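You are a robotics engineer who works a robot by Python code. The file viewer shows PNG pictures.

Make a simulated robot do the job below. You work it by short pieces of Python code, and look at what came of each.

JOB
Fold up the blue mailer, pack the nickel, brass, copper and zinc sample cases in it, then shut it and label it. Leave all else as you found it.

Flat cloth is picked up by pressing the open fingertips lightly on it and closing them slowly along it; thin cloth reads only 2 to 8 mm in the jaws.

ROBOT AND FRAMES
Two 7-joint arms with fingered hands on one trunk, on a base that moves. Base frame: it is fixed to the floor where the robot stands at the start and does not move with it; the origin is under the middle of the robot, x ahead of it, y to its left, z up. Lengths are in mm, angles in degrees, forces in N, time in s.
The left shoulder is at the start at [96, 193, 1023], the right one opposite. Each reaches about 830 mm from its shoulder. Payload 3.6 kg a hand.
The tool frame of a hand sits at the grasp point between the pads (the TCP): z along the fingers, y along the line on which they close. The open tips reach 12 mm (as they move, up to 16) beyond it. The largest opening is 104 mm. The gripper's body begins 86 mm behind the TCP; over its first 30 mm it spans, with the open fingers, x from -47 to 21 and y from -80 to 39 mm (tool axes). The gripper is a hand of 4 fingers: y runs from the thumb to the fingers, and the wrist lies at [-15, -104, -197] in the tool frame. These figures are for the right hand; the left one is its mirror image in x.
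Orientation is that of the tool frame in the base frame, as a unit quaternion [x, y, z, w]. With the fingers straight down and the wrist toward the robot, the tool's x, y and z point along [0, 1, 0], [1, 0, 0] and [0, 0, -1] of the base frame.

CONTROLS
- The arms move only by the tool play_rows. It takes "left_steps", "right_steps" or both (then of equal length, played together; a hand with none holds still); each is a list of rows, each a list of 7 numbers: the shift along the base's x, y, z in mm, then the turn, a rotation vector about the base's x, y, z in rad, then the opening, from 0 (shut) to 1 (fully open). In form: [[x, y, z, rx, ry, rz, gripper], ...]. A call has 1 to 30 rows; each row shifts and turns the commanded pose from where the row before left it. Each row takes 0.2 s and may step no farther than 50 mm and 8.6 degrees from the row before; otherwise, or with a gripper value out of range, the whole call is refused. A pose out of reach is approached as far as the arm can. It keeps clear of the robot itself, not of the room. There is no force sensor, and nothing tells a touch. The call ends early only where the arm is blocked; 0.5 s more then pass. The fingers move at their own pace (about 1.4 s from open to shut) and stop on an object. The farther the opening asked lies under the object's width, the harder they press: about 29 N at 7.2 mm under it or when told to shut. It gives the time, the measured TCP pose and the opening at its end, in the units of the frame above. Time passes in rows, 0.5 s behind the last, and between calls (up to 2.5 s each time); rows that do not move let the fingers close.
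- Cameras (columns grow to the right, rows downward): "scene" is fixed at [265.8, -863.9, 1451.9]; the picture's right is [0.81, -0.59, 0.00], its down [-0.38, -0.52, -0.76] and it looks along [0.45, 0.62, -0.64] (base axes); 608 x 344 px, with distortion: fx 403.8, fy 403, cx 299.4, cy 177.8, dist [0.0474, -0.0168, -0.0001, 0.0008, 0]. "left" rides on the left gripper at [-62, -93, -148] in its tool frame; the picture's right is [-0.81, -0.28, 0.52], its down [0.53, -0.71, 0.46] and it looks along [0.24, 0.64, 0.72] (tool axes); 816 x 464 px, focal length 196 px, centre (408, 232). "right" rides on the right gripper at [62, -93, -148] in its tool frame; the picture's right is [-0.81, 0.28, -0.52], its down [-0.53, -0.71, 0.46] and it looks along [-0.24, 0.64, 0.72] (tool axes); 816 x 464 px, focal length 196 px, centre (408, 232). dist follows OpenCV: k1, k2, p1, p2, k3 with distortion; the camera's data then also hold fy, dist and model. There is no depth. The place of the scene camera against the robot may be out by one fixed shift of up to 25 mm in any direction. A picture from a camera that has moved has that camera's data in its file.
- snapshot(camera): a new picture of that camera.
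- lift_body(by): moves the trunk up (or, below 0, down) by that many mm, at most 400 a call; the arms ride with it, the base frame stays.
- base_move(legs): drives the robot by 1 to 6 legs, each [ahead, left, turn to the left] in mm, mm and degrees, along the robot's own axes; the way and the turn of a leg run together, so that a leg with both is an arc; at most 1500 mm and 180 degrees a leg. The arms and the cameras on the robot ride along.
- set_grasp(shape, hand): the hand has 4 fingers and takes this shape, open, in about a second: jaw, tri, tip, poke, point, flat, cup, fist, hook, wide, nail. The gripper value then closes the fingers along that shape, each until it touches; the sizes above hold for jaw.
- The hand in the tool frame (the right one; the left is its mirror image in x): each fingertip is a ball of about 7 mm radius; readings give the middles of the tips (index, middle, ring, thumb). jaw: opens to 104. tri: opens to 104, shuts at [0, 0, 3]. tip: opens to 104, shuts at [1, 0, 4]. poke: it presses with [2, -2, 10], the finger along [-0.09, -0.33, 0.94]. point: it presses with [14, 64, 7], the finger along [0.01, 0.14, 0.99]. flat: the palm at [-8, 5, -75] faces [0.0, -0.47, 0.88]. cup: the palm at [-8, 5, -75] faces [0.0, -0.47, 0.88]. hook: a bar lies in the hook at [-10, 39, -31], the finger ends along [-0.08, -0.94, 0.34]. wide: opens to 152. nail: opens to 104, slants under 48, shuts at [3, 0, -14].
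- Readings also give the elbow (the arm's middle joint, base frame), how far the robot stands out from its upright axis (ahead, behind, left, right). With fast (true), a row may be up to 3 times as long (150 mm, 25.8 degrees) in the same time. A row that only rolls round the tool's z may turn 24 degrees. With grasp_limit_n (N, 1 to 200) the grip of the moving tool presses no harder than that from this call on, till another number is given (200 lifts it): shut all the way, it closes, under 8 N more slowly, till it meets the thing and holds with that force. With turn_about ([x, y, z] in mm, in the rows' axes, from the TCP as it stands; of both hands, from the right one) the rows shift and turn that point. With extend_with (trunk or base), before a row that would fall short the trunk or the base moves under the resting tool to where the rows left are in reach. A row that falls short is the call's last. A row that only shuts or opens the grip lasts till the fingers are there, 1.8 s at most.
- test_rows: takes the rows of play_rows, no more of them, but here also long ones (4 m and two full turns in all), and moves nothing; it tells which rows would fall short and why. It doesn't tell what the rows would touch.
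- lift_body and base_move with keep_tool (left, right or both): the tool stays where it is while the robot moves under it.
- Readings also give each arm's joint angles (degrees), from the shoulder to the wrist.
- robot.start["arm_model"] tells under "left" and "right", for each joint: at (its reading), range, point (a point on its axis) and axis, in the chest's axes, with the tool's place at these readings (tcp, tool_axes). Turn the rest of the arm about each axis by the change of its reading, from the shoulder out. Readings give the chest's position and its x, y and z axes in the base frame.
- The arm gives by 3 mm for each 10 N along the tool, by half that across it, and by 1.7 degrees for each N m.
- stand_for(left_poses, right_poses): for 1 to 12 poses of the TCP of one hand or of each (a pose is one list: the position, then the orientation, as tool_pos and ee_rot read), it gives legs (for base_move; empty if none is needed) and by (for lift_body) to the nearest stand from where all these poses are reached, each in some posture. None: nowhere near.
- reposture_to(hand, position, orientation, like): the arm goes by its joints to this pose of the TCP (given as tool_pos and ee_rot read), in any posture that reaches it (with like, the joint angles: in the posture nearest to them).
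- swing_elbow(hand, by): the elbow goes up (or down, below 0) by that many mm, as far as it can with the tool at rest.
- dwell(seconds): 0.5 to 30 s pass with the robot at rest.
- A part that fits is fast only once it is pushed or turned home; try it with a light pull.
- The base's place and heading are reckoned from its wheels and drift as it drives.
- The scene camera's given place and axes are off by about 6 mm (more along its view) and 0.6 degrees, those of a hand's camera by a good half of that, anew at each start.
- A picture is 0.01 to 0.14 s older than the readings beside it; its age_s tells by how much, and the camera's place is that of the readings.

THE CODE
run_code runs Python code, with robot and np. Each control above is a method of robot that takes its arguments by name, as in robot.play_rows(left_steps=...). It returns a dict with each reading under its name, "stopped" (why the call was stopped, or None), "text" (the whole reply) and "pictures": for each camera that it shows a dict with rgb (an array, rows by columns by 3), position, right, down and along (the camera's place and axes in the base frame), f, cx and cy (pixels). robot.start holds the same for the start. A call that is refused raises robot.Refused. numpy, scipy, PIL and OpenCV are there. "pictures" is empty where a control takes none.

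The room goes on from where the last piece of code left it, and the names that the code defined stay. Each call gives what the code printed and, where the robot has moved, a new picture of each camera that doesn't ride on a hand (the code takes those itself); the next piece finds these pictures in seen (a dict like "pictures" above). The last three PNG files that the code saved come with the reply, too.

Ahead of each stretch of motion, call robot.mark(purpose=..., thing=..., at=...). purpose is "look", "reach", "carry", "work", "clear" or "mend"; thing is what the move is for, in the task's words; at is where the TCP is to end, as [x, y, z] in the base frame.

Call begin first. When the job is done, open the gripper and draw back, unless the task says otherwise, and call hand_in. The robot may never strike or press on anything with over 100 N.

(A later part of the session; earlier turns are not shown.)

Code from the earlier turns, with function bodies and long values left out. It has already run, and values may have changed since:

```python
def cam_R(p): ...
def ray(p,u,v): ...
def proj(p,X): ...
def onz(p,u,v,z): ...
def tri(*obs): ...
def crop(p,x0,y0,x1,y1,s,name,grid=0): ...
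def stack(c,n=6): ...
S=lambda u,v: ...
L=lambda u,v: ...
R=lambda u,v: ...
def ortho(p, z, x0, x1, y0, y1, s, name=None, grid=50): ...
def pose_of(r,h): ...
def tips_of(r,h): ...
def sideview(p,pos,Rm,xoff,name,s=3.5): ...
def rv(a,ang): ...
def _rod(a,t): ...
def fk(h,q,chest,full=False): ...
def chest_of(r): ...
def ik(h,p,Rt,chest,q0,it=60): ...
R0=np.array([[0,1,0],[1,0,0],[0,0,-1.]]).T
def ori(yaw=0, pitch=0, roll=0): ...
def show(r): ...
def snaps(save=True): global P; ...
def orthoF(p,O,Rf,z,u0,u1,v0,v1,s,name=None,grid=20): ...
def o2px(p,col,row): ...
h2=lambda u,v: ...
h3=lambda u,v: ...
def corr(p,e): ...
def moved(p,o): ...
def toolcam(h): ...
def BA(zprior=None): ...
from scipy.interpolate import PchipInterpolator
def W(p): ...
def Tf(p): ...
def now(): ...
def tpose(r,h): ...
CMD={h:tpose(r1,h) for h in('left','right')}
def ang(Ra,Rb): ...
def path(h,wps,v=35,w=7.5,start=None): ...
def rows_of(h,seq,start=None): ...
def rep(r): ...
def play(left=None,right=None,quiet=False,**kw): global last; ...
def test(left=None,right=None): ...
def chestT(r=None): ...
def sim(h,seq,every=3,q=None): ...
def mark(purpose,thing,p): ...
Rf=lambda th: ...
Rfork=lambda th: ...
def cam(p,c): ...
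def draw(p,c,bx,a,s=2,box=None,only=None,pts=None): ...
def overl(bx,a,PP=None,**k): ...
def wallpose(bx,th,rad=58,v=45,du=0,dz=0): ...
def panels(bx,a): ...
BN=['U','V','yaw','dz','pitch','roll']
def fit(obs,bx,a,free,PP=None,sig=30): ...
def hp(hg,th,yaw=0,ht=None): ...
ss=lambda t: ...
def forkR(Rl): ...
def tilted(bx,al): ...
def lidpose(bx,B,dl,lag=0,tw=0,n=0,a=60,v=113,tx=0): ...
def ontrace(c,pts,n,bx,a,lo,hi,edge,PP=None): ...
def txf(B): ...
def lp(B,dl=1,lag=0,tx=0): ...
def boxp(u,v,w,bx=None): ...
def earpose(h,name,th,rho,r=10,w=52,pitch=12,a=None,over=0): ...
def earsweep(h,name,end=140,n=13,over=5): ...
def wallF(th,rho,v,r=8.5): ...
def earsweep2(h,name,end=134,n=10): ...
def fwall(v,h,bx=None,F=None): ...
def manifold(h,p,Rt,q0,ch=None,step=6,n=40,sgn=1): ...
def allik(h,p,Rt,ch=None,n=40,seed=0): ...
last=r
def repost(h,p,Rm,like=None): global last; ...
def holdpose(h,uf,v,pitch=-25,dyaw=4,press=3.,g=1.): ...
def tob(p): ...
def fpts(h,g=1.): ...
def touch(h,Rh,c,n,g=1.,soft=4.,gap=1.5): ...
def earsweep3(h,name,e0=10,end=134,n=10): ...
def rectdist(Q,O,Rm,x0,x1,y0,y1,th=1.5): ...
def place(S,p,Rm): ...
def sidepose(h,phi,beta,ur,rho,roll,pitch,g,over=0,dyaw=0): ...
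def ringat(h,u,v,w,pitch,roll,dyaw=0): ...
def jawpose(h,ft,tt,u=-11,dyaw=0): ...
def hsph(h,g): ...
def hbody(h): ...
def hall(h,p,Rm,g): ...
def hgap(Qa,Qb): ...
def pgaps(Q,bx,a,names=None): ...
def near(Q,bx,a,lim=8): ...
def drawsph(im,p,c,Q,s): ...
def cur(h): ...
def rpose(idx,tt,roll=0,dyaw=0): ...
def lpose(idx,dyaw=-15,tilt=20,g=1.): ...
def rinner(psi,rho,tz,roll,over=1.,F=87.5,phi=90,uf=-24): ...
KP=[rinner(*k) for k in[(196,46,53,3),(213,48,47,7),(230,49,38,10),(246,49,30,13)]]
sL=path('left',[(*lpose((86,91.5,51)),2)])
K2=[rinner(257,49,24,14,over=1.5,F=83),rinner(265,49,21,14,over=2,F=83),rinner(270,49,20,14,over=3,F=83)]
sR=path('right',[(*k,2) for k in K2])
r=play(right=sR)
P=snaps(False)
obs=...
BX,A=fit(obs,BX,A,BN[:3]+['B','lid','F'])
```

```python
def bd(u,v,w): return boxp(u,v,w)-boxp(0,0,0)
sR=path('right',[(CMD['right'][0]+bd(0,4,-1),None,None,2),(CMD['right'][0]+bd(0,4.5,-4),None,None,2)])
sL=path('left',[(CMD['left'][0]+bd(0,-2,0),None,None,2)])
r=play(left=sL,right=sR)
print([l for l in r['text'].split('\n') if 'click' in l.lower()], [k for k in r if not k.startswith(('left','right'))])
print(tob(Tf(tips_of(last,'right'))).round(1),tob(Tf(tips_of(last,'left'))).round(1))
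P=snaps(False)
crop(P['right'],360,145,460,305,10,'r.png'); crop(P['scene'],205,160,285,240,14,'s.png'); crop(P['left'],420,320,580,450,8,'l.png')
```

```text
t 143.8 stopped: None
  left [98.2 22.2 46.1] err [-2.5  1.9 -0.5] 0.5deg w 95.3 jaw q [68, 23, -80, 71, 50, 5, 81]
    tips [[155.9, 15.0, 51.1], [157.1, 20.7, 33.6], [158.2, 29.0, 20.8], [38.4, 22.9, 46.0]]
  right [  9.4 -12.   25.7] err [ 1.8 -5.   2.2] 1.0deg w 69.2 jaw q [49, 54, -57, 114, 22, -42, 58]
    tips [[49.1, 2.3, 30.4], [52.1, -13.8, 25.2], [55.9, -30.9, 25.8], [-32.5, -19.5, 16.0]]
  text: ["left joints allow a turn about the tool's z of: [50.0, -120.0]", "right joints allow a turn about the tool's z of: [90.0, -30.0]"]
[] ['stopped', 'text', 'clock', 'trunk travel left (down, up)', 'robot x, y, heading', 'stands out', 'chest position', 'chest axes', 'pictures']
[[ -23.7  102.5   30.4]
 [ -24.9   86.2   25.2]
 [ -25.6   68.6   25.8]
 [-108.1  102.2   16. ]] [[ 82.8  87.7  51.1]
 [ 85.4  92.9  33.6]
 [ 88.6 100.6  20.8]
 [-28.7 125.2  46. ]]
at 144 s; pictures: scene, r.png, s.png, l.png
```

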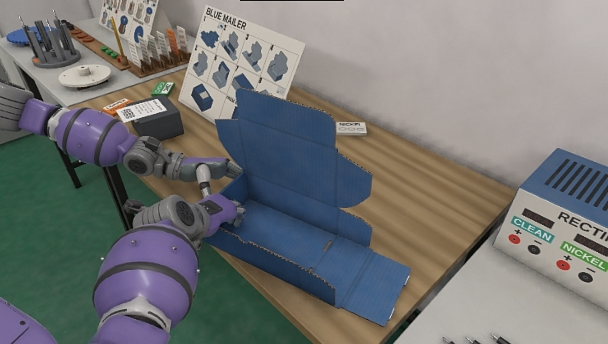

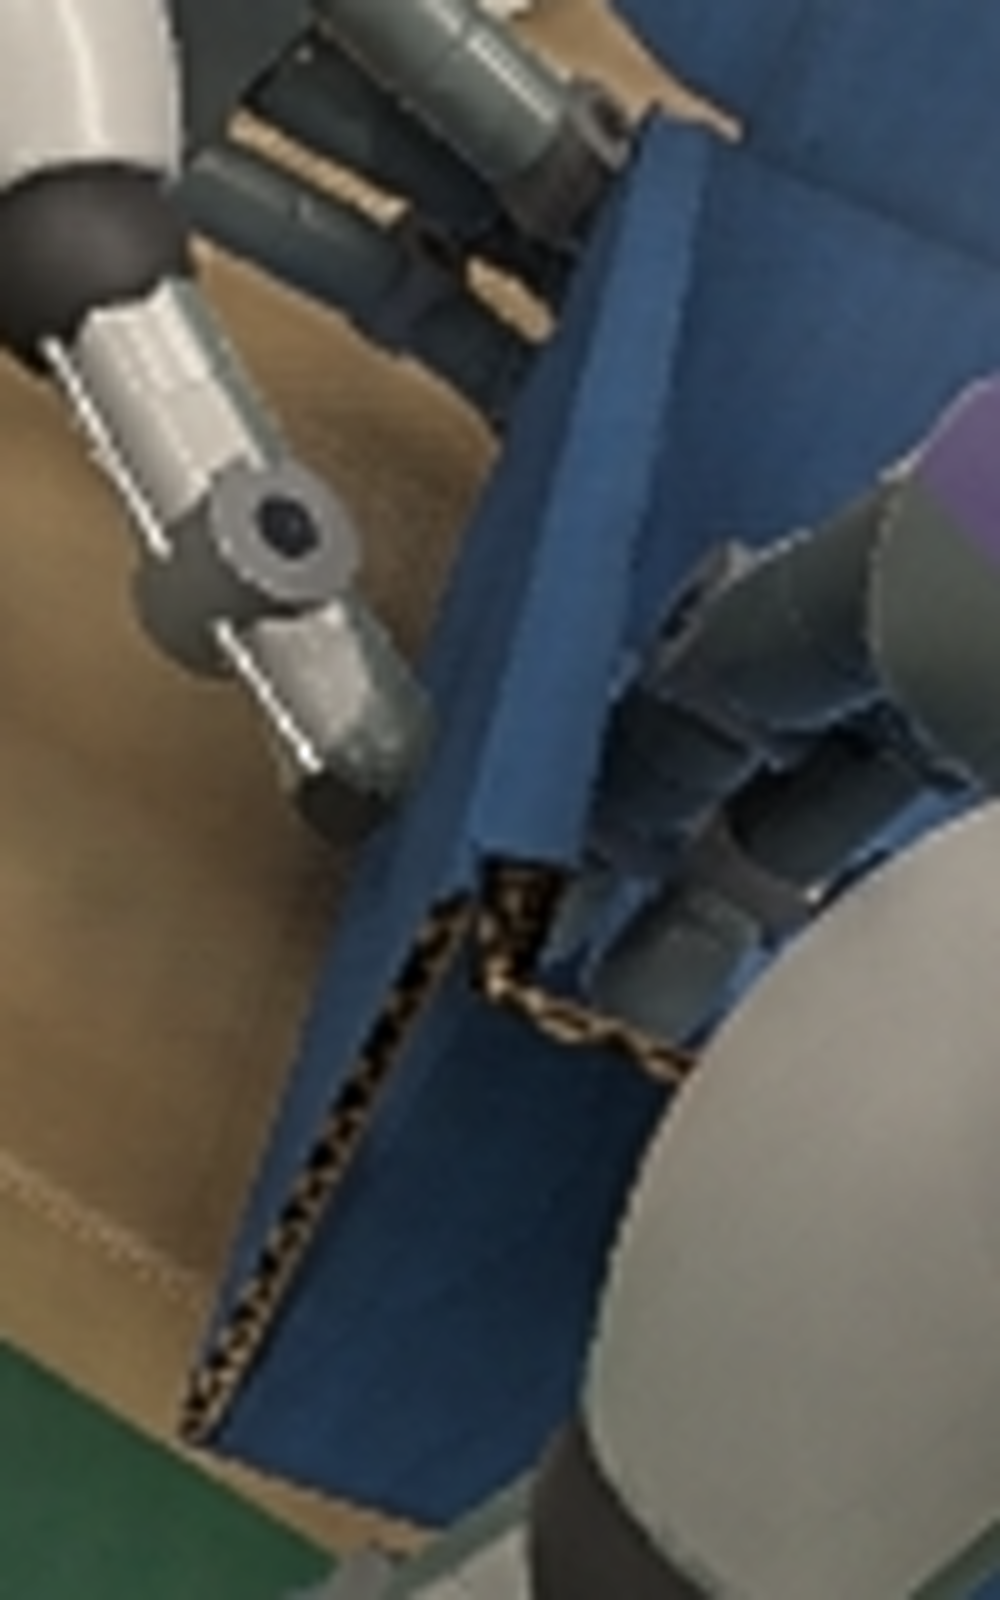

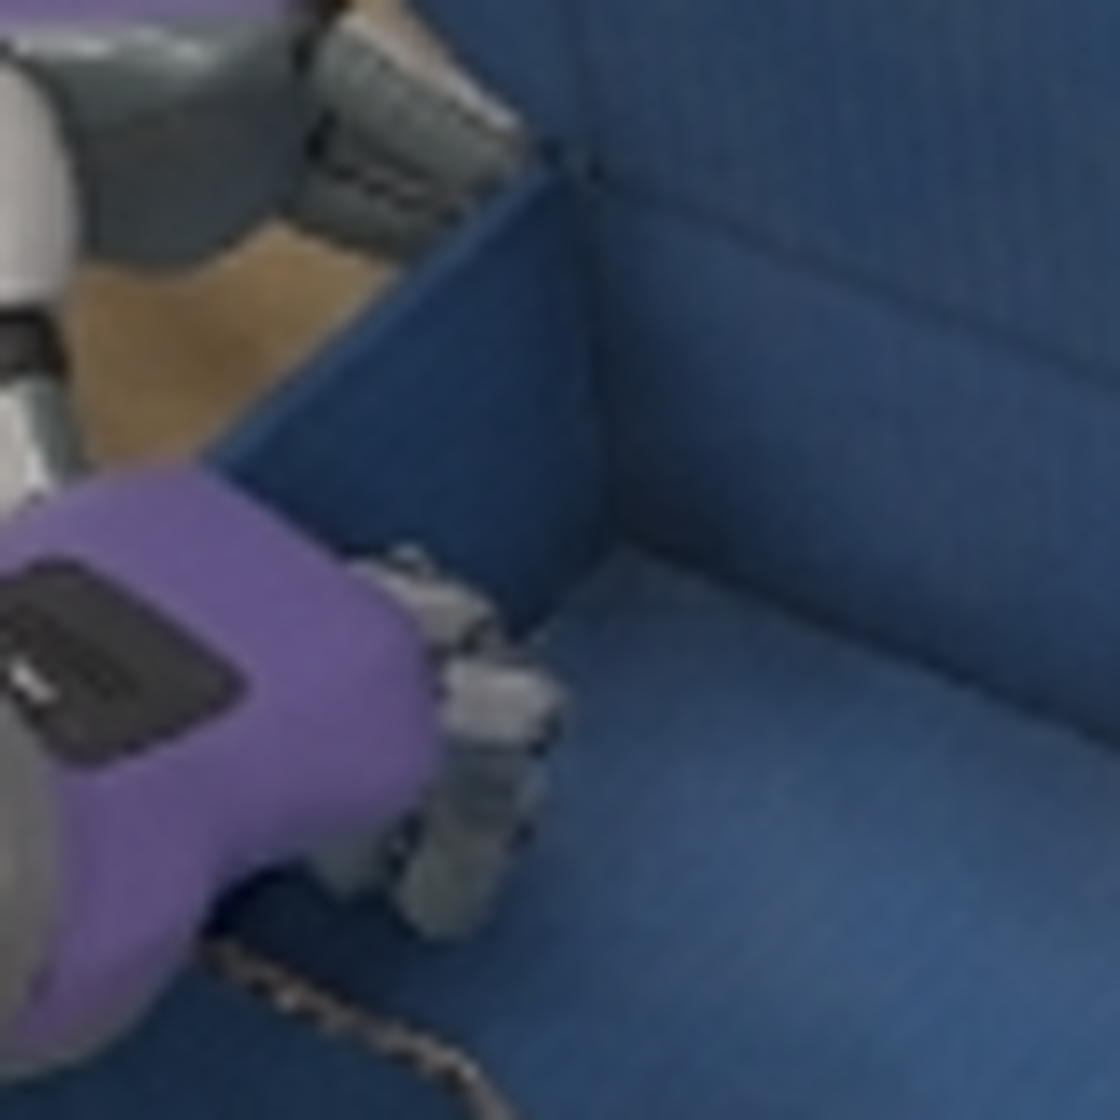

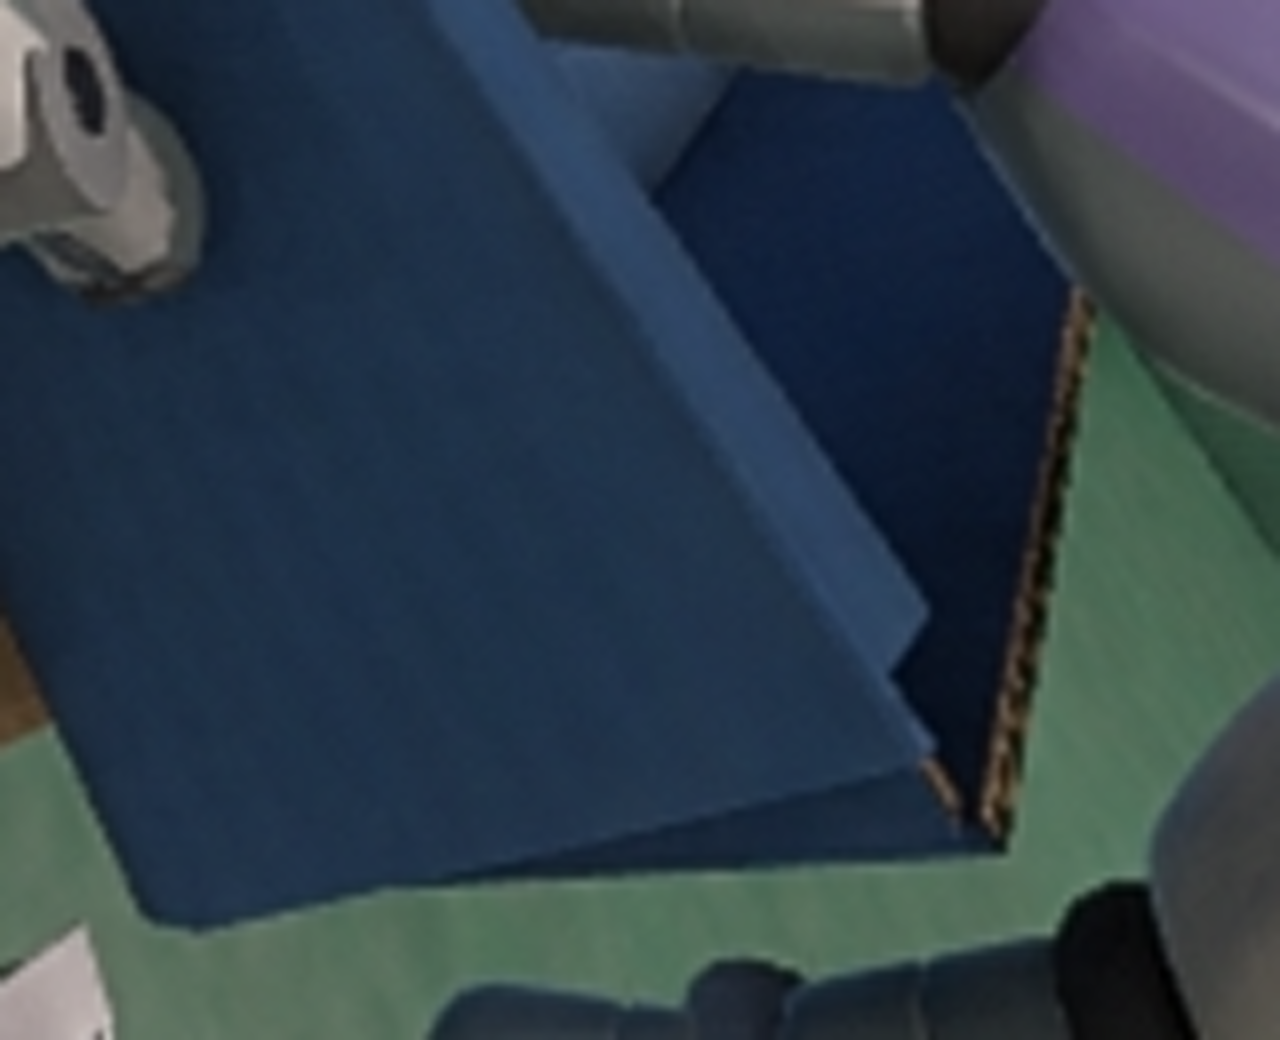

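```python
sR=path('right',[(CMD['right'][0]+bd(-2,-24,3),None,None,3)])
mark('clear','left inner wall of the blue mailer',sR[-1][0])
r=play(right=sR)
print(tob(Tf(tips_of(last,'right'))).round(1),tob(Tf(tips_of(last,'left'))).round(1))
P=snaps(False)
crop(P['right'],340,145,460,305,10,'r.png'); crop(P['scene'],195,160,285,250,12,'s.png'); crop(P['left'],420,320,580,450,8,'l.png')
```

```text
t 145.0 stopped: None
  left [98.4 19.2 46.6] err [-2.2 -1.1  0. ] 0.3deg w 94.0 jaw q [67, 22, -79, 71, 49, 4, 80]
    tips [[158.3, 13.3, 51.6], [157.4, 18.1, 34.1], [158.4, 26.4, 21.3], [42.7, 17.6, 47.2]]
  right [ 11.7 -31.6  28. ] err [-0.1 -0.8  1.5] 0.3deg w 69.1 jaw q [50, 57, -58, 113, 27, -38, 55]
    tips [[47.9, -15.2, 32.2], [54.4, -32.8, 27.3], [58.4, -49.9, 27.8], [-30.1, -39.6, 18.5]]
  text: ["right joints allow a turn about the tool's z of: [140.0, -20.0]"]
[[ -29.3   85.9   32.2]
 [ -27.5   67.2   27.3]
 [ -27.9   49.7   27.8]
 [-111.    82.1   18.5]] [[ 84.7  85.4  51.6]
 [ 85.   90.3  34.1]
 [ 88.2  98.   21.3]
 [-26.  119.   47.2]]
at 145 s; pictures: scene, r.png, s.png, l.png
```

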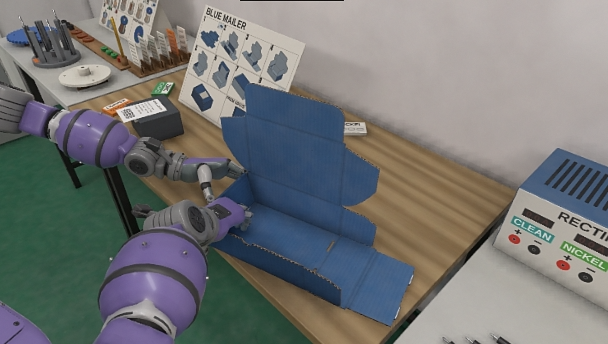

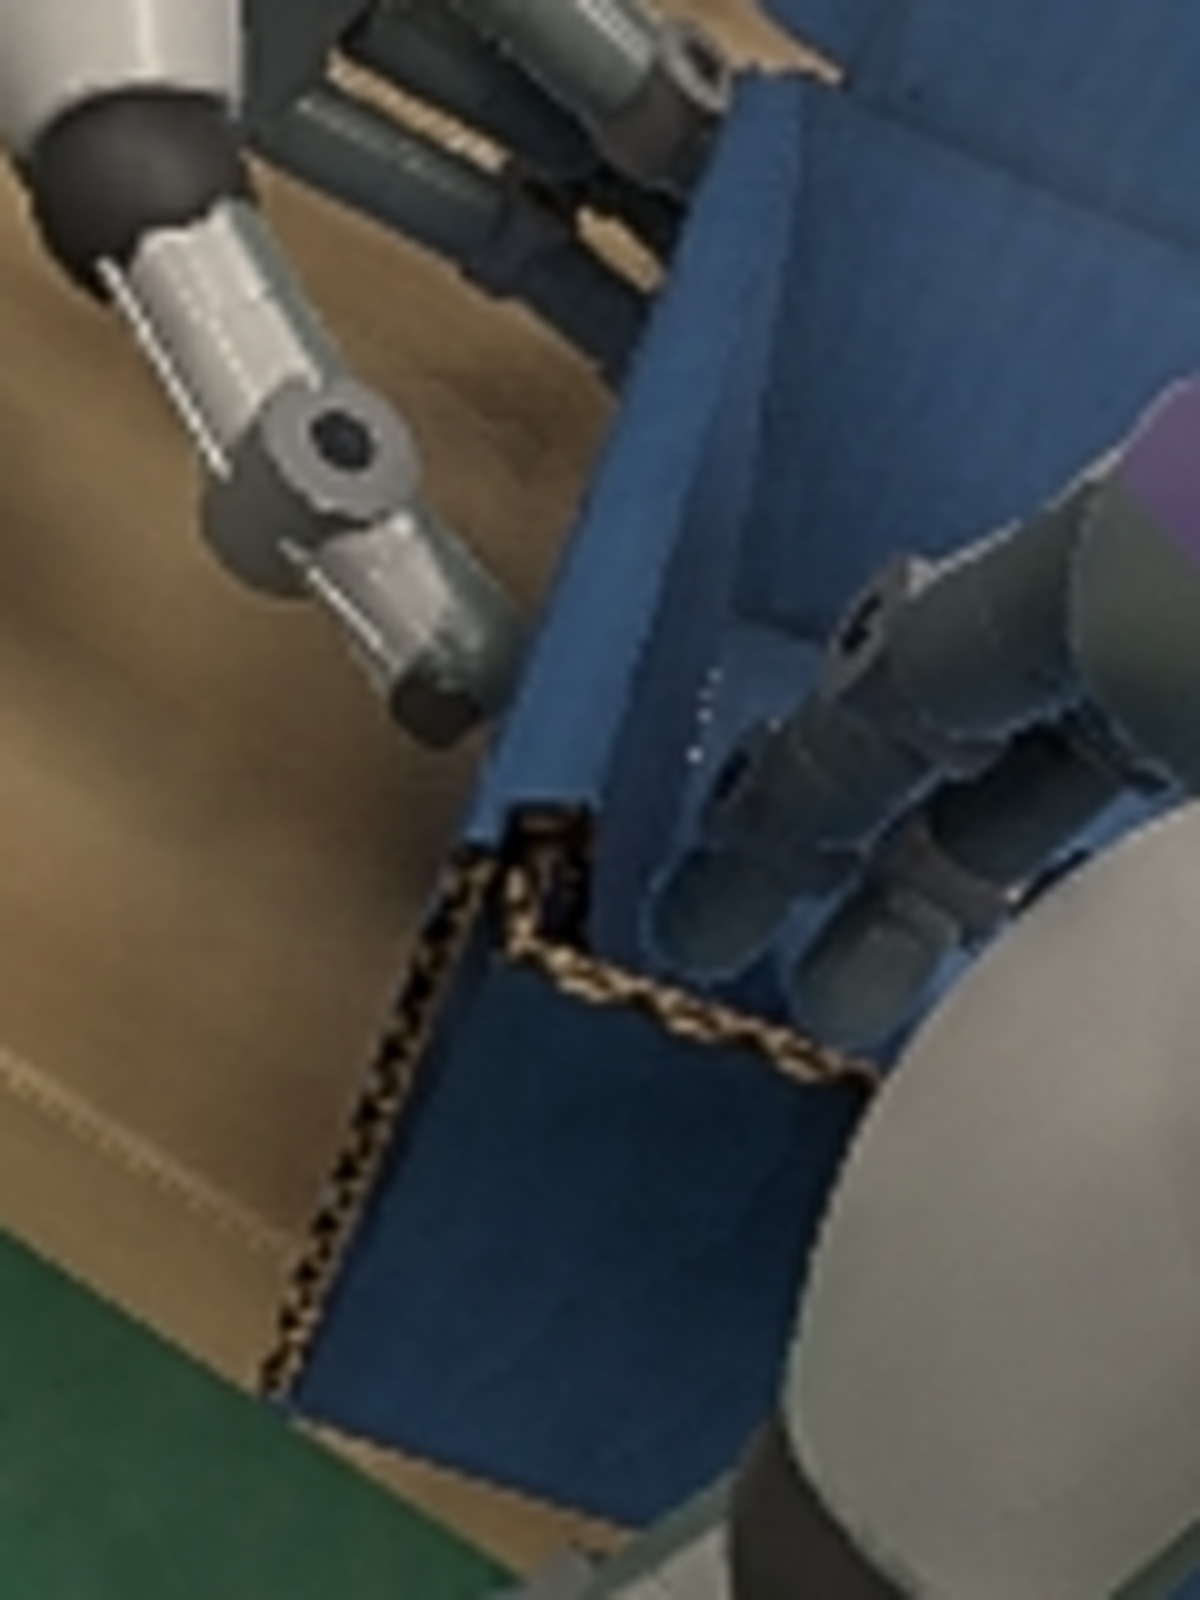

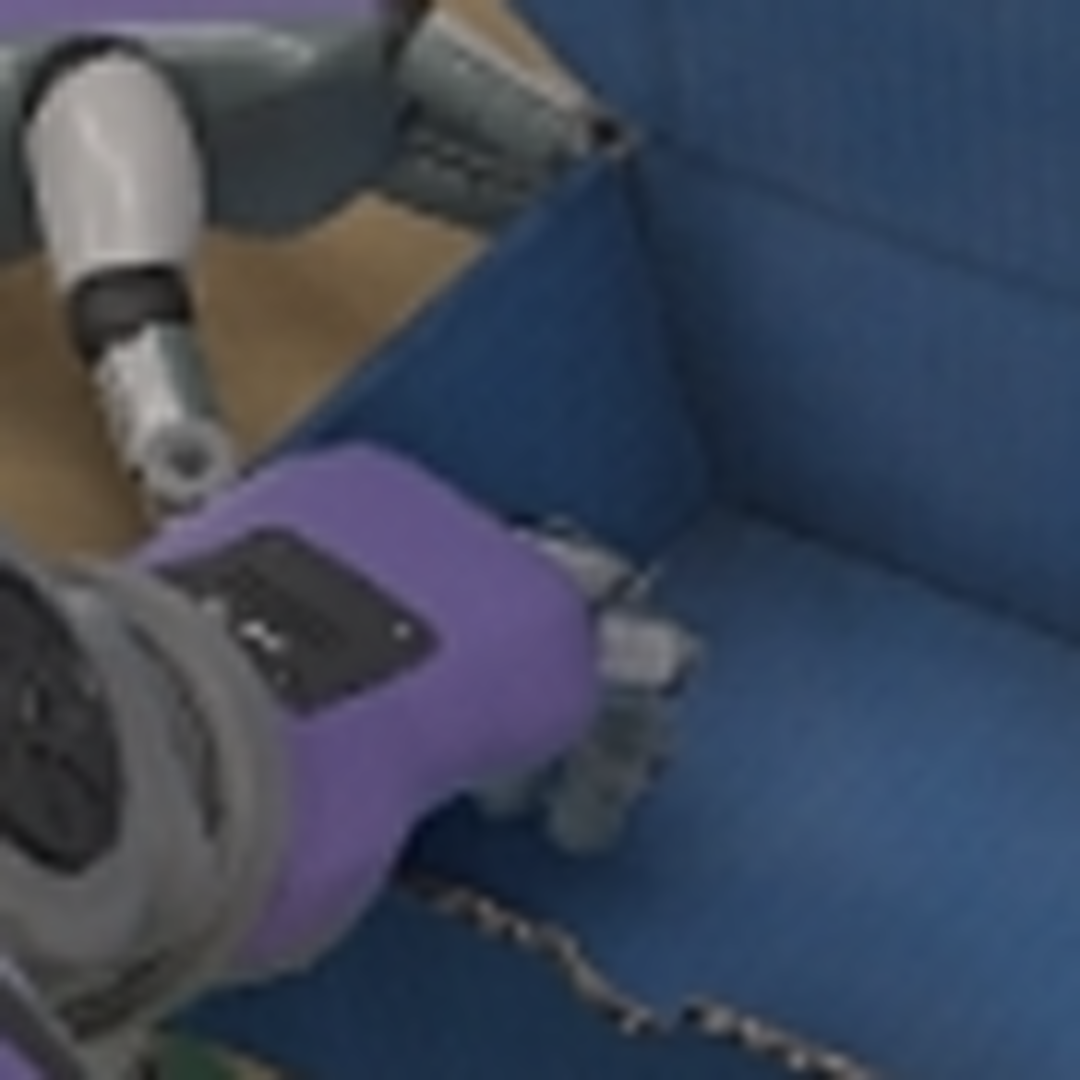

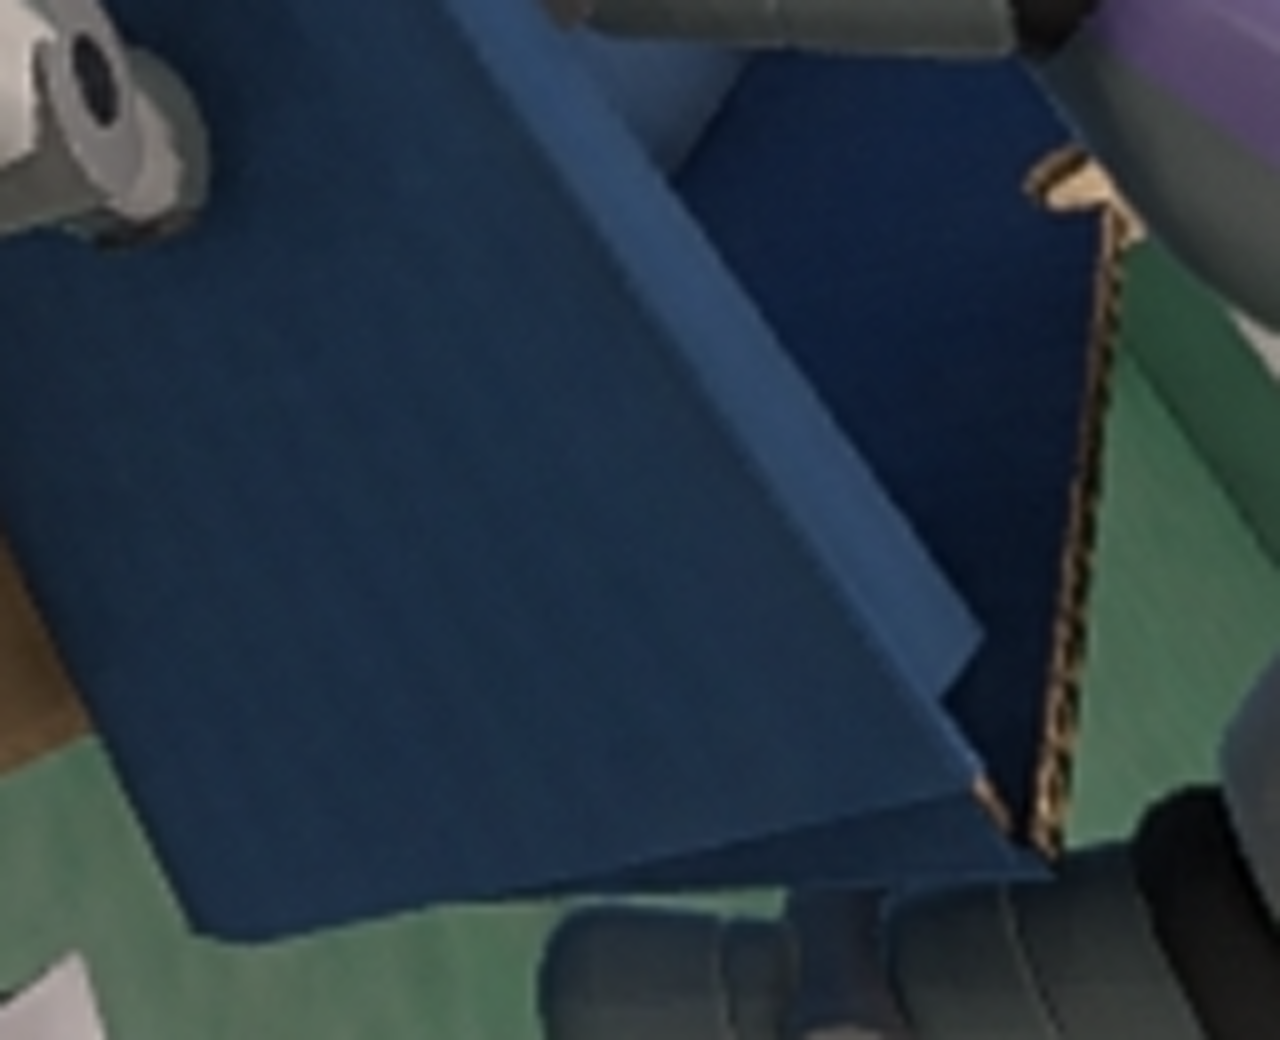

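```python
overl(BX,dict(A,iL=80))
```

```text
at 145 s; pictures: s.png, l.png, r.png
```

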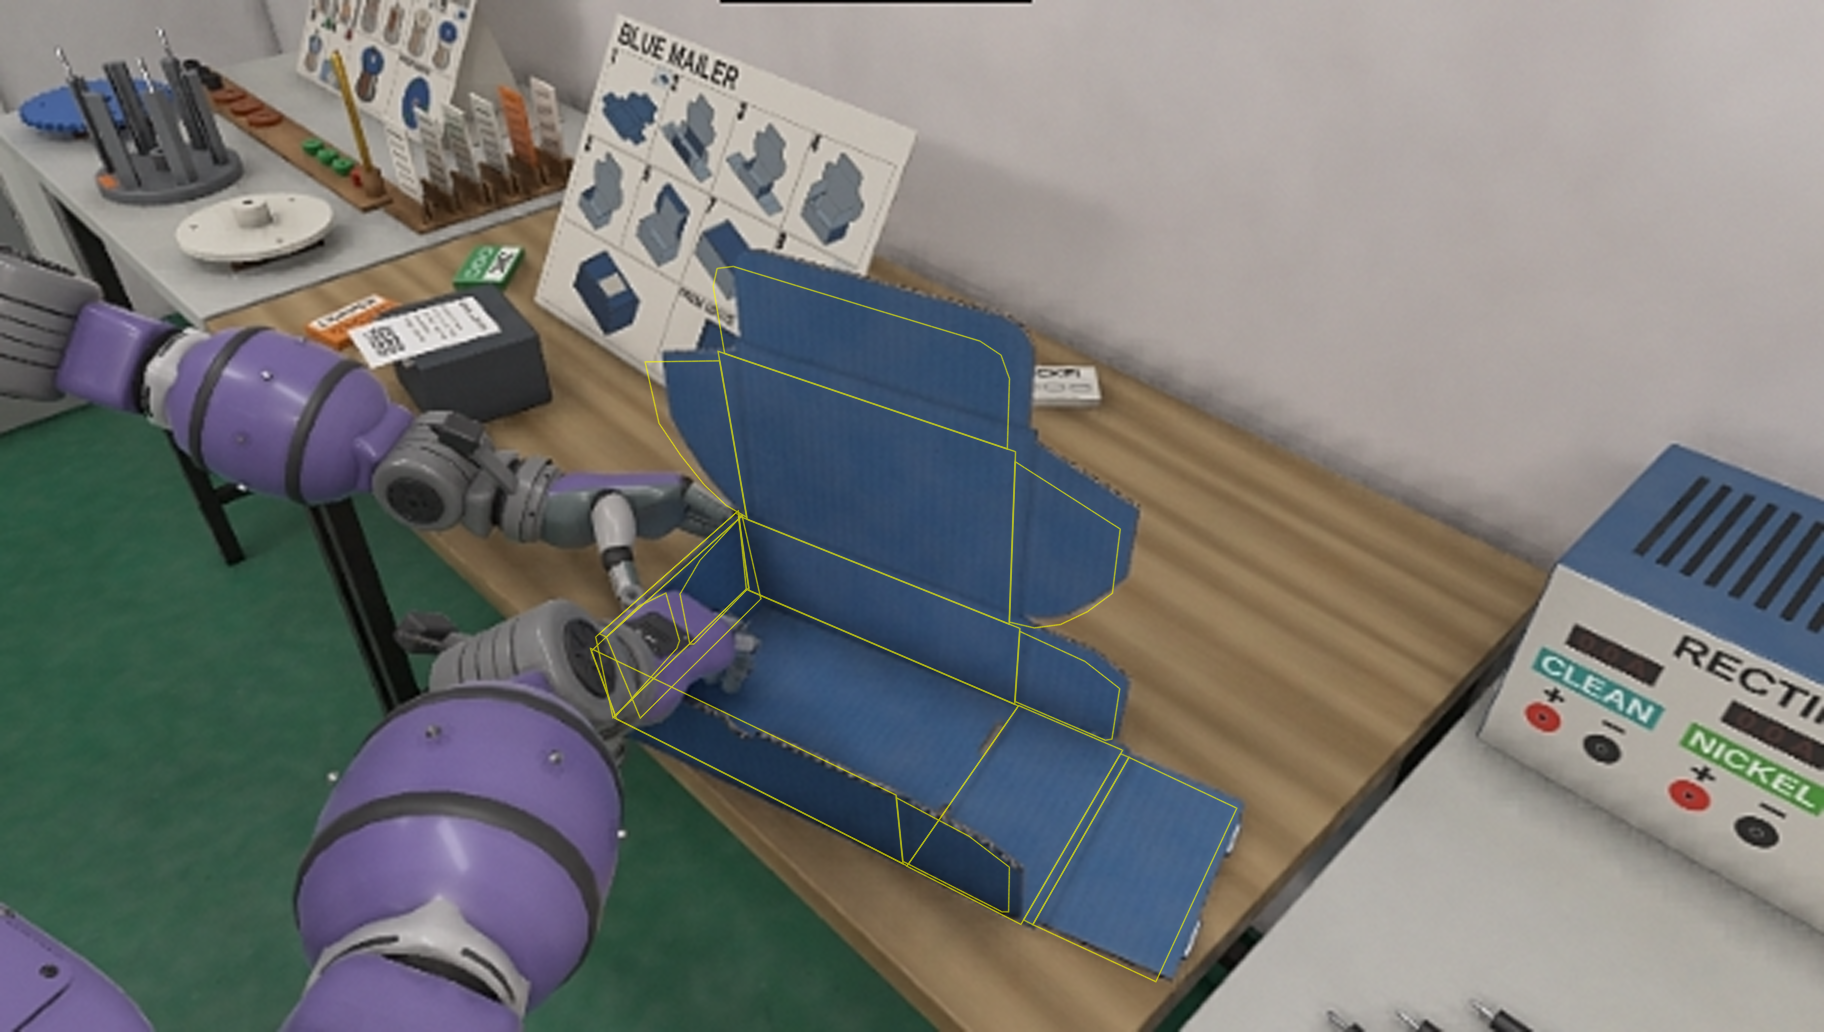

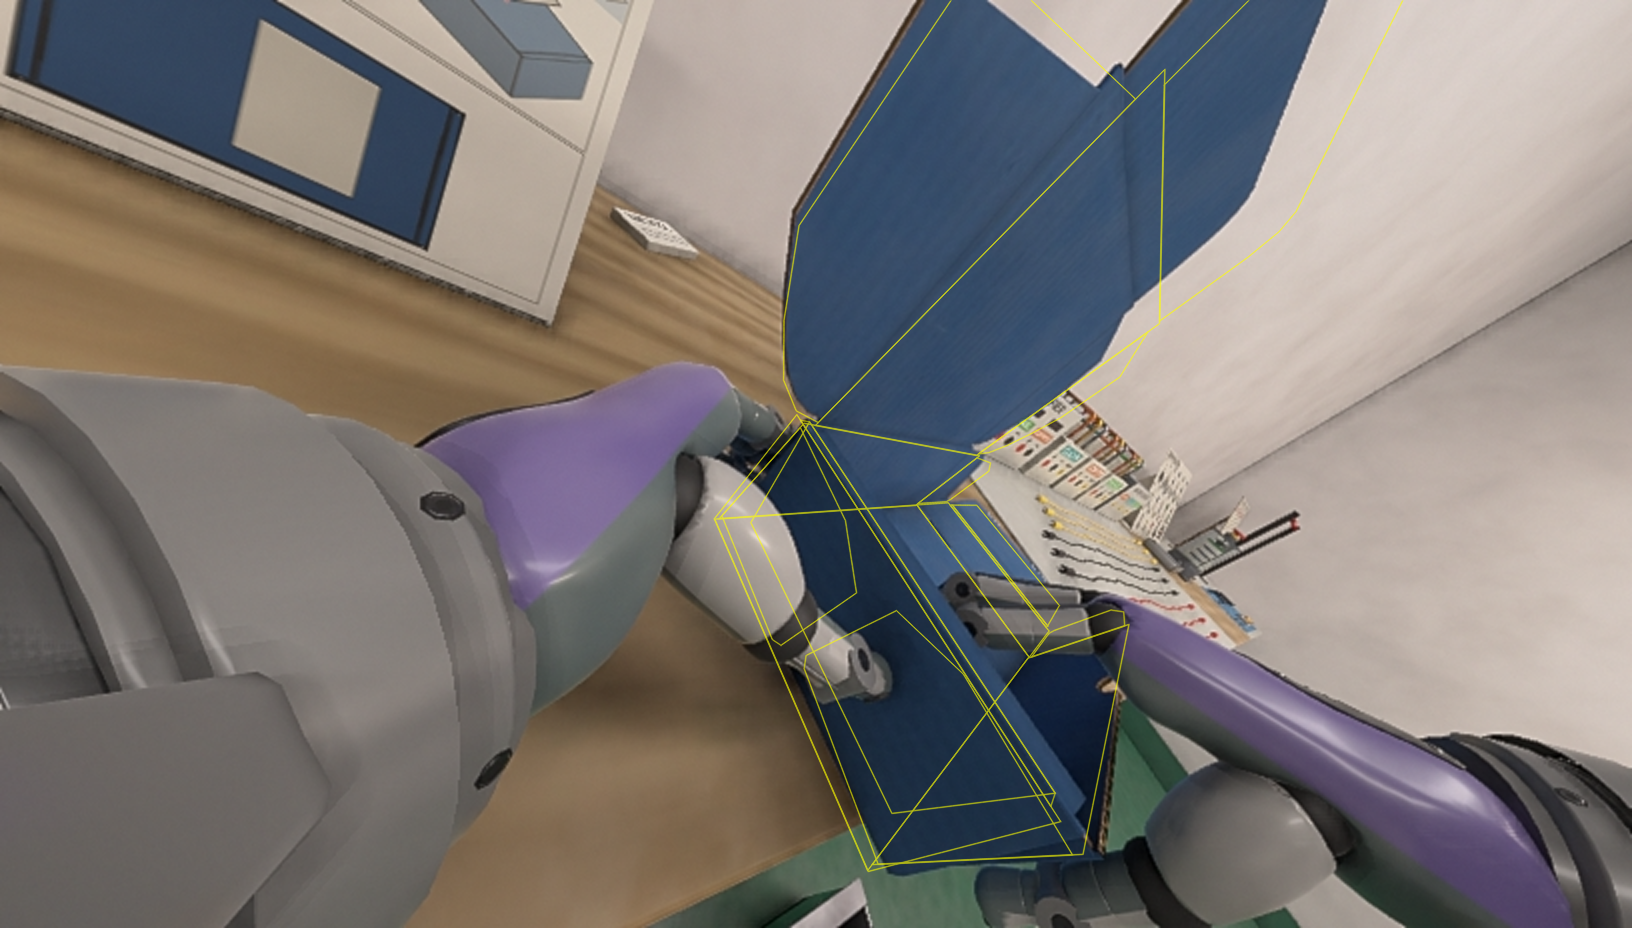

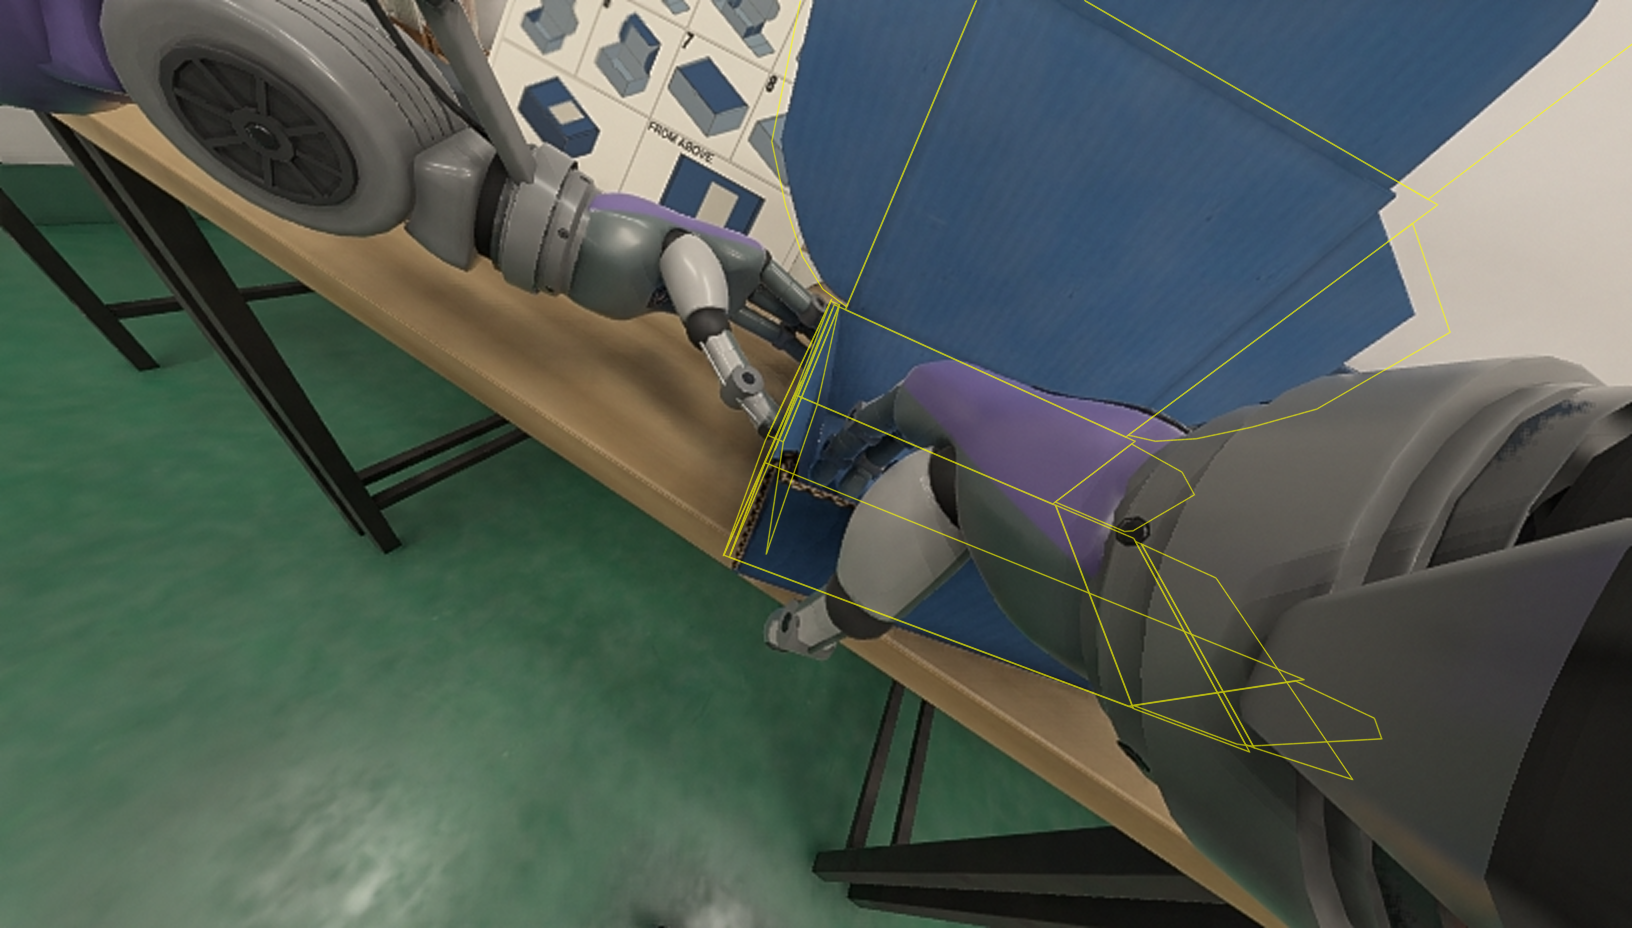

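```python
obs=[('scene','base',(40.2,-111.5),(992,739)),('scene','eBR',3,(1129,680)),('scene','wR',5,(1139,505)),('scene','iR',2,(1244,802)),('scene','iR',1,(1171,978)),('scene','wL',5,(663,352)),('scene','eFR',3,(1023,868)),
     ('right','F',1,(738,569)),('right','wR',5,(1415,314)),('right','F',2,(783,479)),('left','F',2,(1103,856)),('left','oL',0,(888,872)),('left','oL',1,(1083,838))]
BX,A=fit(obs,BX,A,BN[:3]+['B','lid','F','oL'])
A['iL']=80
print(tob(Tf(tips_of(last,'right'))).round(1),tob(Tf(tips_of(last,'left'))).round(1), last['left_fingertips'])
def thumbat(h,tt,Rm,g): return boxp(*tt)-Rm@[0,-8-52*g,2.5],Rm,g
Rb_=rv([0,0,1],BX[2])
def RL(dyaw,tilt,elev):
    """left hand pointing to -v, tilted down; elev turns the closing axis from +u up to vertical"""
    return Rb_@rv([0,0,1],dyaw)@rv([1,0,0],-(90-tilt))@R0@rv([0,0,1],elev)
print((Rb_.T@RL(0,32,90)).round(2),(Rb_.T@RL(0,32,-90)).round(2),(Rb_.T@ori(BX[2]-90,58)).round(2))
```

```text
fit [97.2, -96.5, 16.4, 1.5, 0.0, 0.0] {'F': 83.7, 'B': 86.9, 'lid': 2.0, 'oL': 87.2, 'wL': 0, 'eBL': 90, 'eFL': 90, 'sL': 90, 'iL': 90} res [0.4, 0.4, 1.2, 0.6, 0.5, 1.2, 0.4, 1.7, 2.3, 0.8, 0.8, 1.3, 2.0]
[[ -24.4   92.    32.2]
 [ -23.1   73.2   27.3]
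 [ -24.    55.7   27.8]
 [-106.1   90.5   18.5]] [[ 89.6  88.1  51.6]
 [ 90.   93.   34.1]
 [ 93.4 100.7  21.3]
 [-20.2 124.9  47.2]] [[-6.4, 60.0, 2.5], [11.7, 59.0, 3.9], [26.5, 59.9, 0.4], [-1.4, -55.7, 2.6]]
[[ 1.    0.   -0.  ]
 [ 0.   -0.53 -0.85]
 [-0.    0.85 -0.53]] [[-1.    0.   -0.  ]
 [ 0.    0.53 -0.85]
 [-0.   -0.85 -0.53]] [[ 1.    0.    0.  ]
 [ 0.   -0.53 -0.85]
 [ 0.    0.85 -0.53]]
at 145 s; pictures: none, as the robot has not moved
```

```python
t0=tob(CMD['left'][0]+CMD['left'][1]@[0,-60,2.5]); print(t0)
WP=np.array([[0,-17.7,20,0,1,*t0],[4,5,23,0,1,-22,125.5,50],[6,8,26,10,.72,-22,126,55],[10,7,30,40,.36,-22,126.5,64],[14,4,31,70,.2,-22,127,73],[17,0,30,90,.11,-22,127,76]])
tt=np.arange(1,18); V_=PchipInterpolator(WP[:,0],WP[:,1:])(tt)
sL=[thumbat('left',v[4:],RL(*v[:3]),v[3]) for v in V_]
QR=hall('right',*cur('right')); R_=CMD['left'][1]
for s_ in sL:
    Q=hall('left',*s_); print(round(ang(R_,s_[1]),1),round(s_[2],2),'mid',tob(s_[0]+s_[1]@[11,7.5+51.5*s_[2],4]).round(),'hand',round(hgap(Q,QR)),'low',(Q[:,2]-Q[:,3]).min().round(),{k:v for k,v in near(Q,BX,A,6).items() if k[0]!='e'}); R_=s_[1]
test(left=sL); _=sim('left',sL,4)
```

```text
[-21.63741424 127.13412462  45.70386442]
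7.9 1.0 mid [ 96. 109.  35.] hand 25 low 14.0 {'oL': -2.0}
6.6 1.0 mid [ 97. 122.  36.] hand 24 low 15.0 {'oL': -2.6}
5.1 1.0 mid [ 97. 132.  38.] hand 24 low 16.0 {'oL': -3.0}
3.4 1.0 mid [ 96. 139.  39.] hand 25 low 18.0 {'oL': -3.1}
3.6 0.89 mid [ 85. 139.  48.] hand 26 low 27.0 {'oL': -3.0}
6.3 0.72 mid [ 68. 135.  59.] hand 26 low 38.0 {'oL': -2.9, 'sL': 0.9, 'iL': 5.3}
6.7 0.61 mid [ 57. 130.  67.] hand 27 low 48.0 {'oL': -6.6, 'sL': -6.6, 'iL': -1.1}
7.8 0.51 mid [ 46. 125.  75.] hand 28 low 52.0 {'oL': -4.1, 'sL': -1.3, 'iL': -0.5}
8.2 0.43 mid [ 35. 121.  81.] hand 29 low 54.0 {'oL': -8.5, 'sL': -8.5, 'iL': -2.5}
8.0 0.36 mid [ 27. 118.  85.] hand 29 low 57.0 {'oL': -2.9, 'sL': -3.9, 'iL': -3.2}
7.9 0.31 mid [ 20. 116.  90.] hand 29 low 59.0 {'oL': -3.1, 'sL': -3.1, 'iL': 0.2}
8.0 0.27 mid [ 13. 114.  93.] hand 25 low 62.0 {'oL': -2.8, 'sL': -1.5, 'iL': 2.0}
8.0 0.23 mid [  7. 113.  96.] hand 23 low 62.0 {'oL': -2.7, 'sL': 2.1, 'iL': 3.9}
7.8 0.2 mid [  2. 112.  98.] hand 21 low 60.0 {'oL': -2.8, 'sL': 0.7, 'iL': 4.3}
7.5 0.17 mid [ -3. 112.  99.] hand 20 low 59.0 {'oL': -2.8, 'sL': -0.3, 'iL': 4.0}
7.5 0.14 mid [ -7. 112.  99.] hand 21 low 57.0 {'oL': -2.9, 'sL': -1.1, 'iL': 3.8}
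7.3 0.11 mid [-11. 112.  99.] hand 22 low 56.0 {'oL': -2.9, 'sL': -1.5, 'iL': 3.6}
TEST: every row is in reach
left fingertips at the last pose, as now bent (base frame): [[491.0, -296.0, 937.0], [507.0, -290.0, 937.0], [521.0, -281.0, 939.0], [472.0, -241.0, 838.0]]
   left 0 [100.  28.  47.] [49, 17, -50, 78, 39, -10, 68] e 0 0 mg 40 el [-243.  387.  156.] wr [-26. 205. 102.]
   left 4 [90. 40. 56.] [30, 1, -29, 91, -1, -24, 78] e 0 0 mg 24 el [-332.  314.  116.] wr [-80. 172. 118.]
   left 8 [66. 24. 77.] [33, 11, -39, 93, -11, -12, 74] e 0 0 mg 34 el [-315.  361.  122.] wr [-90. 179. 114.]
   left 12 [51. 16. 88.] [44, 20, -51, 87, -13, 9, 65] e 0 0 mg 43 el [-267.  406.  149.] wr [-61. 209. 104.]
   left 16 [42. 15. 89.] [55, 22, -59, 74, -20, 35, 58] e 0 0 mg 45 el [-219.  412.  178.] wr [ -7. 233.  97.]
at 147 s; pictures: scene
```

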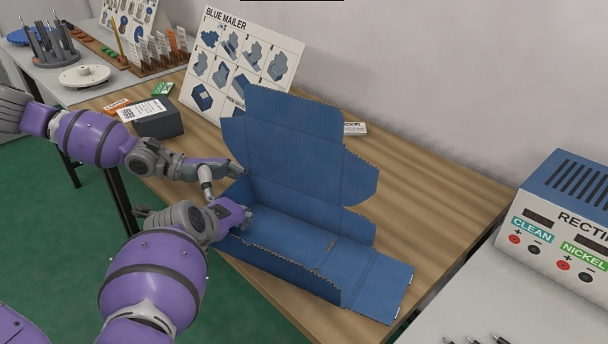

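```python
WP=np.array([[0,-17.7,20,0,1,*t0],[4,6,20,0,1,-22,127,50],[6,13,19,12,.72,-22,127,57],[10,17,19,42,.4,-22,127.5,68],[14,10,25,71,.22,-22,127.5,74],[17,0,30,90,.11,-22,127.5,76]])
tt=np.arange(1,18); V_=PchipInterpolator(WP[:,0],WP[:,1:])(tt)
sL=[thumbat('left',v[4:],RL(*v[:3]),v[3]) for v in V_]
R_=CMD['left'][1]; aa=dict(A,oL=89.5)
for s_ in sL:
    Q=hall('left',*s_); print(round(ang(R_,s_[1]),1),round(s_[2],2),'ring',tob(s_[0]+s_[1]@[28,8.5+51.5*s_[2],0]).round(),'hand',round(hgap(Q,QR)),'low',(Q[:,2]-Q[:,3]).min().round(),'fingers',{k:v for k,v in near(Q[:54],BX,aa,6).items() if k[0]!='e'},'rest',near(Q[54:],BX,aa,1)); R_=s_[1]
test(left=sL)
```

```text
7.1 1.0 ring [ 98. 117.  21.] hand 25 low 14.0 fingers {} rest {'oL': 0.4}
6.3 1.0 ring [ 99. 130.  22.] hand 26 low 15.0 fingers {} rest {'oL': 0.4}
5.5 1.0 ring [ 98. 142.  23.] hand 26 low 16.0 fingers {} rest {'oL': 0.3}
4.7 1.0 ring [ 96. 151.  25.] hand 26 low 18.0 fingers {} rest {'oL': 0.3}
4.9 0.89 ring [ 85. 155.  35.] hand 27 low 28.0 fingers {} rest {'oL': 0.3}
7.2 0.72 ring [ 69. 153.  50.] hand 28 low 43.0 fingers {} rest {'oL': 0.2}
6.7 0.62 ring [ 60. 151.  61.] hand 29 low 50.0 fingers {} rest {'oL': 0.3}
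7.3 0.54 ring [ 52. 148.  71.] hand 30 low 45.0 fingers {} rest {'oL': 0.4}
7.6 0.46 ring [ 45. 145.  79.] hand 30 low 39.0 fingers {} rest {'oL': 0.6}
7.5 0.4 ring [ 38. 142.  86.] hand 31 low 33.0 fingers {} rest {'oL': 0.6}
7.7 0.35 ring [ 33. 138.  91.] hand 31 low 30.0 fingers {} rest {'oL': 0.6}
8.3 0.3 ring [ 28. 134.  95.] hand 31 low 31.0 fingers {} rest {'oL': 0.6}
8.6 0.26 ring [ 23. 129.  99.] hand 31 low 35.0 fingers {} rest {'oL': 0.6}
8.4 0.22 ring [ 18. 125. 100.] hand 27 low 39.0 fingers {} rest {'oL': 0.6}
8.3 0.18 ring [ 14. 122. 101.] hand 24 low 44.0 fingers {} rest {'oL': 0.6}
8.6 0.14 ring [ 10. 118. 102.] hand 22 low 49.0 fingers {} rest {'oL': 0.6}
8.8 0.11 ring [  6. 116. 101.] hand 22 low 56.0 fingers {} rest {'oL': 0.6}
TEST: every row is in reach
left fingertips at the last pose, as now bent (base frame): [[491.0, -296.0, 938.0], [506.0, -290.0, 937.0], [520.0, -281.0, 939.0], [470.0, -240.0, 839.0]]
at 149 s; pictures: scene
```

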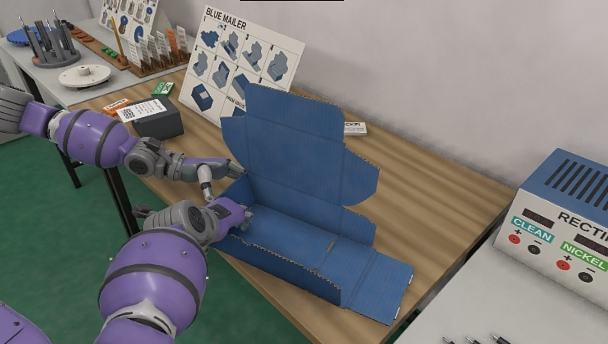

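```python
tt=np.linspace(0,17,20)[1:]; V_=PchipInterpolator(WP[:,0],WP[:,1:])(tt)
sL=[thumbat('left',v[4:],RL(*v[:3]),v[3]) for v in V_]
aa=dict(A,oL=89,iL=82,F=85)
for idx,tt_,ro in[((-22,92,12),(-110,4),12),((-16,92,12),(-112,2),12),((-22,92,12),(-116,0),12)]:
    ps=rpose(idx,tt_,ro); Q=hall('right',*ps); print(round(ps[2],2),'mid',tob(ps[0]+ps[1]@[-11,7.5+51.5*ps[2],4]).round(1),'thumbU',Q[67,:3].round(),near(Q,BX,aa),round(hgap(Q,hall('left',*sL[-1]))))
```

```text
0.7 mid [-21.9  75.5   8. ] thumbU [-33. -43.   3.] {'base': -3.5, 'F': -5.7, 'iL': 1.3} 24
0.78 mid [-15.9  75.5   8. ] thumbU [-35. -43.   1.] {'base': -3.5, 'F': -6.6, 'iL': 1.3} 23
0.77 mid [-21.9  75.5   8. ] thumbU [-39. -44.  -1.] {'base': -3.5, 'F': -0.0, 'iL': 1.3} 25
at 149 s; pictures: none, as the robot has not moved
```

```python
Rdn=rpose((-22,92,12),(-116,0),12)
sR=path('right',[(*Rdn,3)])
mark('reach','top of the left side wall',sL[-1][0])
r=play(right=sR,quiet=True)
r=play(left=sL,grasp_limit_n=40)
print(tob(Tf(tips_of(last,'right'))).round(1),tob(Tf(tips_of(last,'left'))).round(1))
P=snaps(False); overl(BX,aa)
```

```text
t 154.4 stopped: None
  left [39.9 15.9 90. ] err [-1.5  0.8  0.9] 0.1deg w 9.7 jaw q [51, 19, -50, 75, -34, 38, 67]
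    tips [[36.0, 7.6, 95.9], [52.3, 12.0, 96.4], [67.7, 18.3, 97.5], [38.0, 16.5, 86.5]]
  right [  6.8 -34.5  11.2] err [ 0.2 -1.8  3.4] 0.8deg w 81.9 jaw q [51, 58, -61, 112, 26, -36, 53]
    tips [[50.6, -16.7, 15.6], [55.9, -32.1, 11.9], [60.0, -48.9, 12.9], [-38.7, -45.8, 0.6]]
  text: ["left joints allow a turn about the tool's z of: [230.0, -210.0]"]
[[ -22.3   89.7   15.6]
 [ -21.5   73.5   11.9]
 [ -22.3   56.2   12.9]
 [-116.1   87.     0.6]] [[-29.4 117.2  95.9]
 [-12.5 116.8  96.4]
 [  4.  118.5  97.5]
 [-25.  125.2  86.5]]
at 154 s; pictures: scene, s.png, l.png, r.png
```

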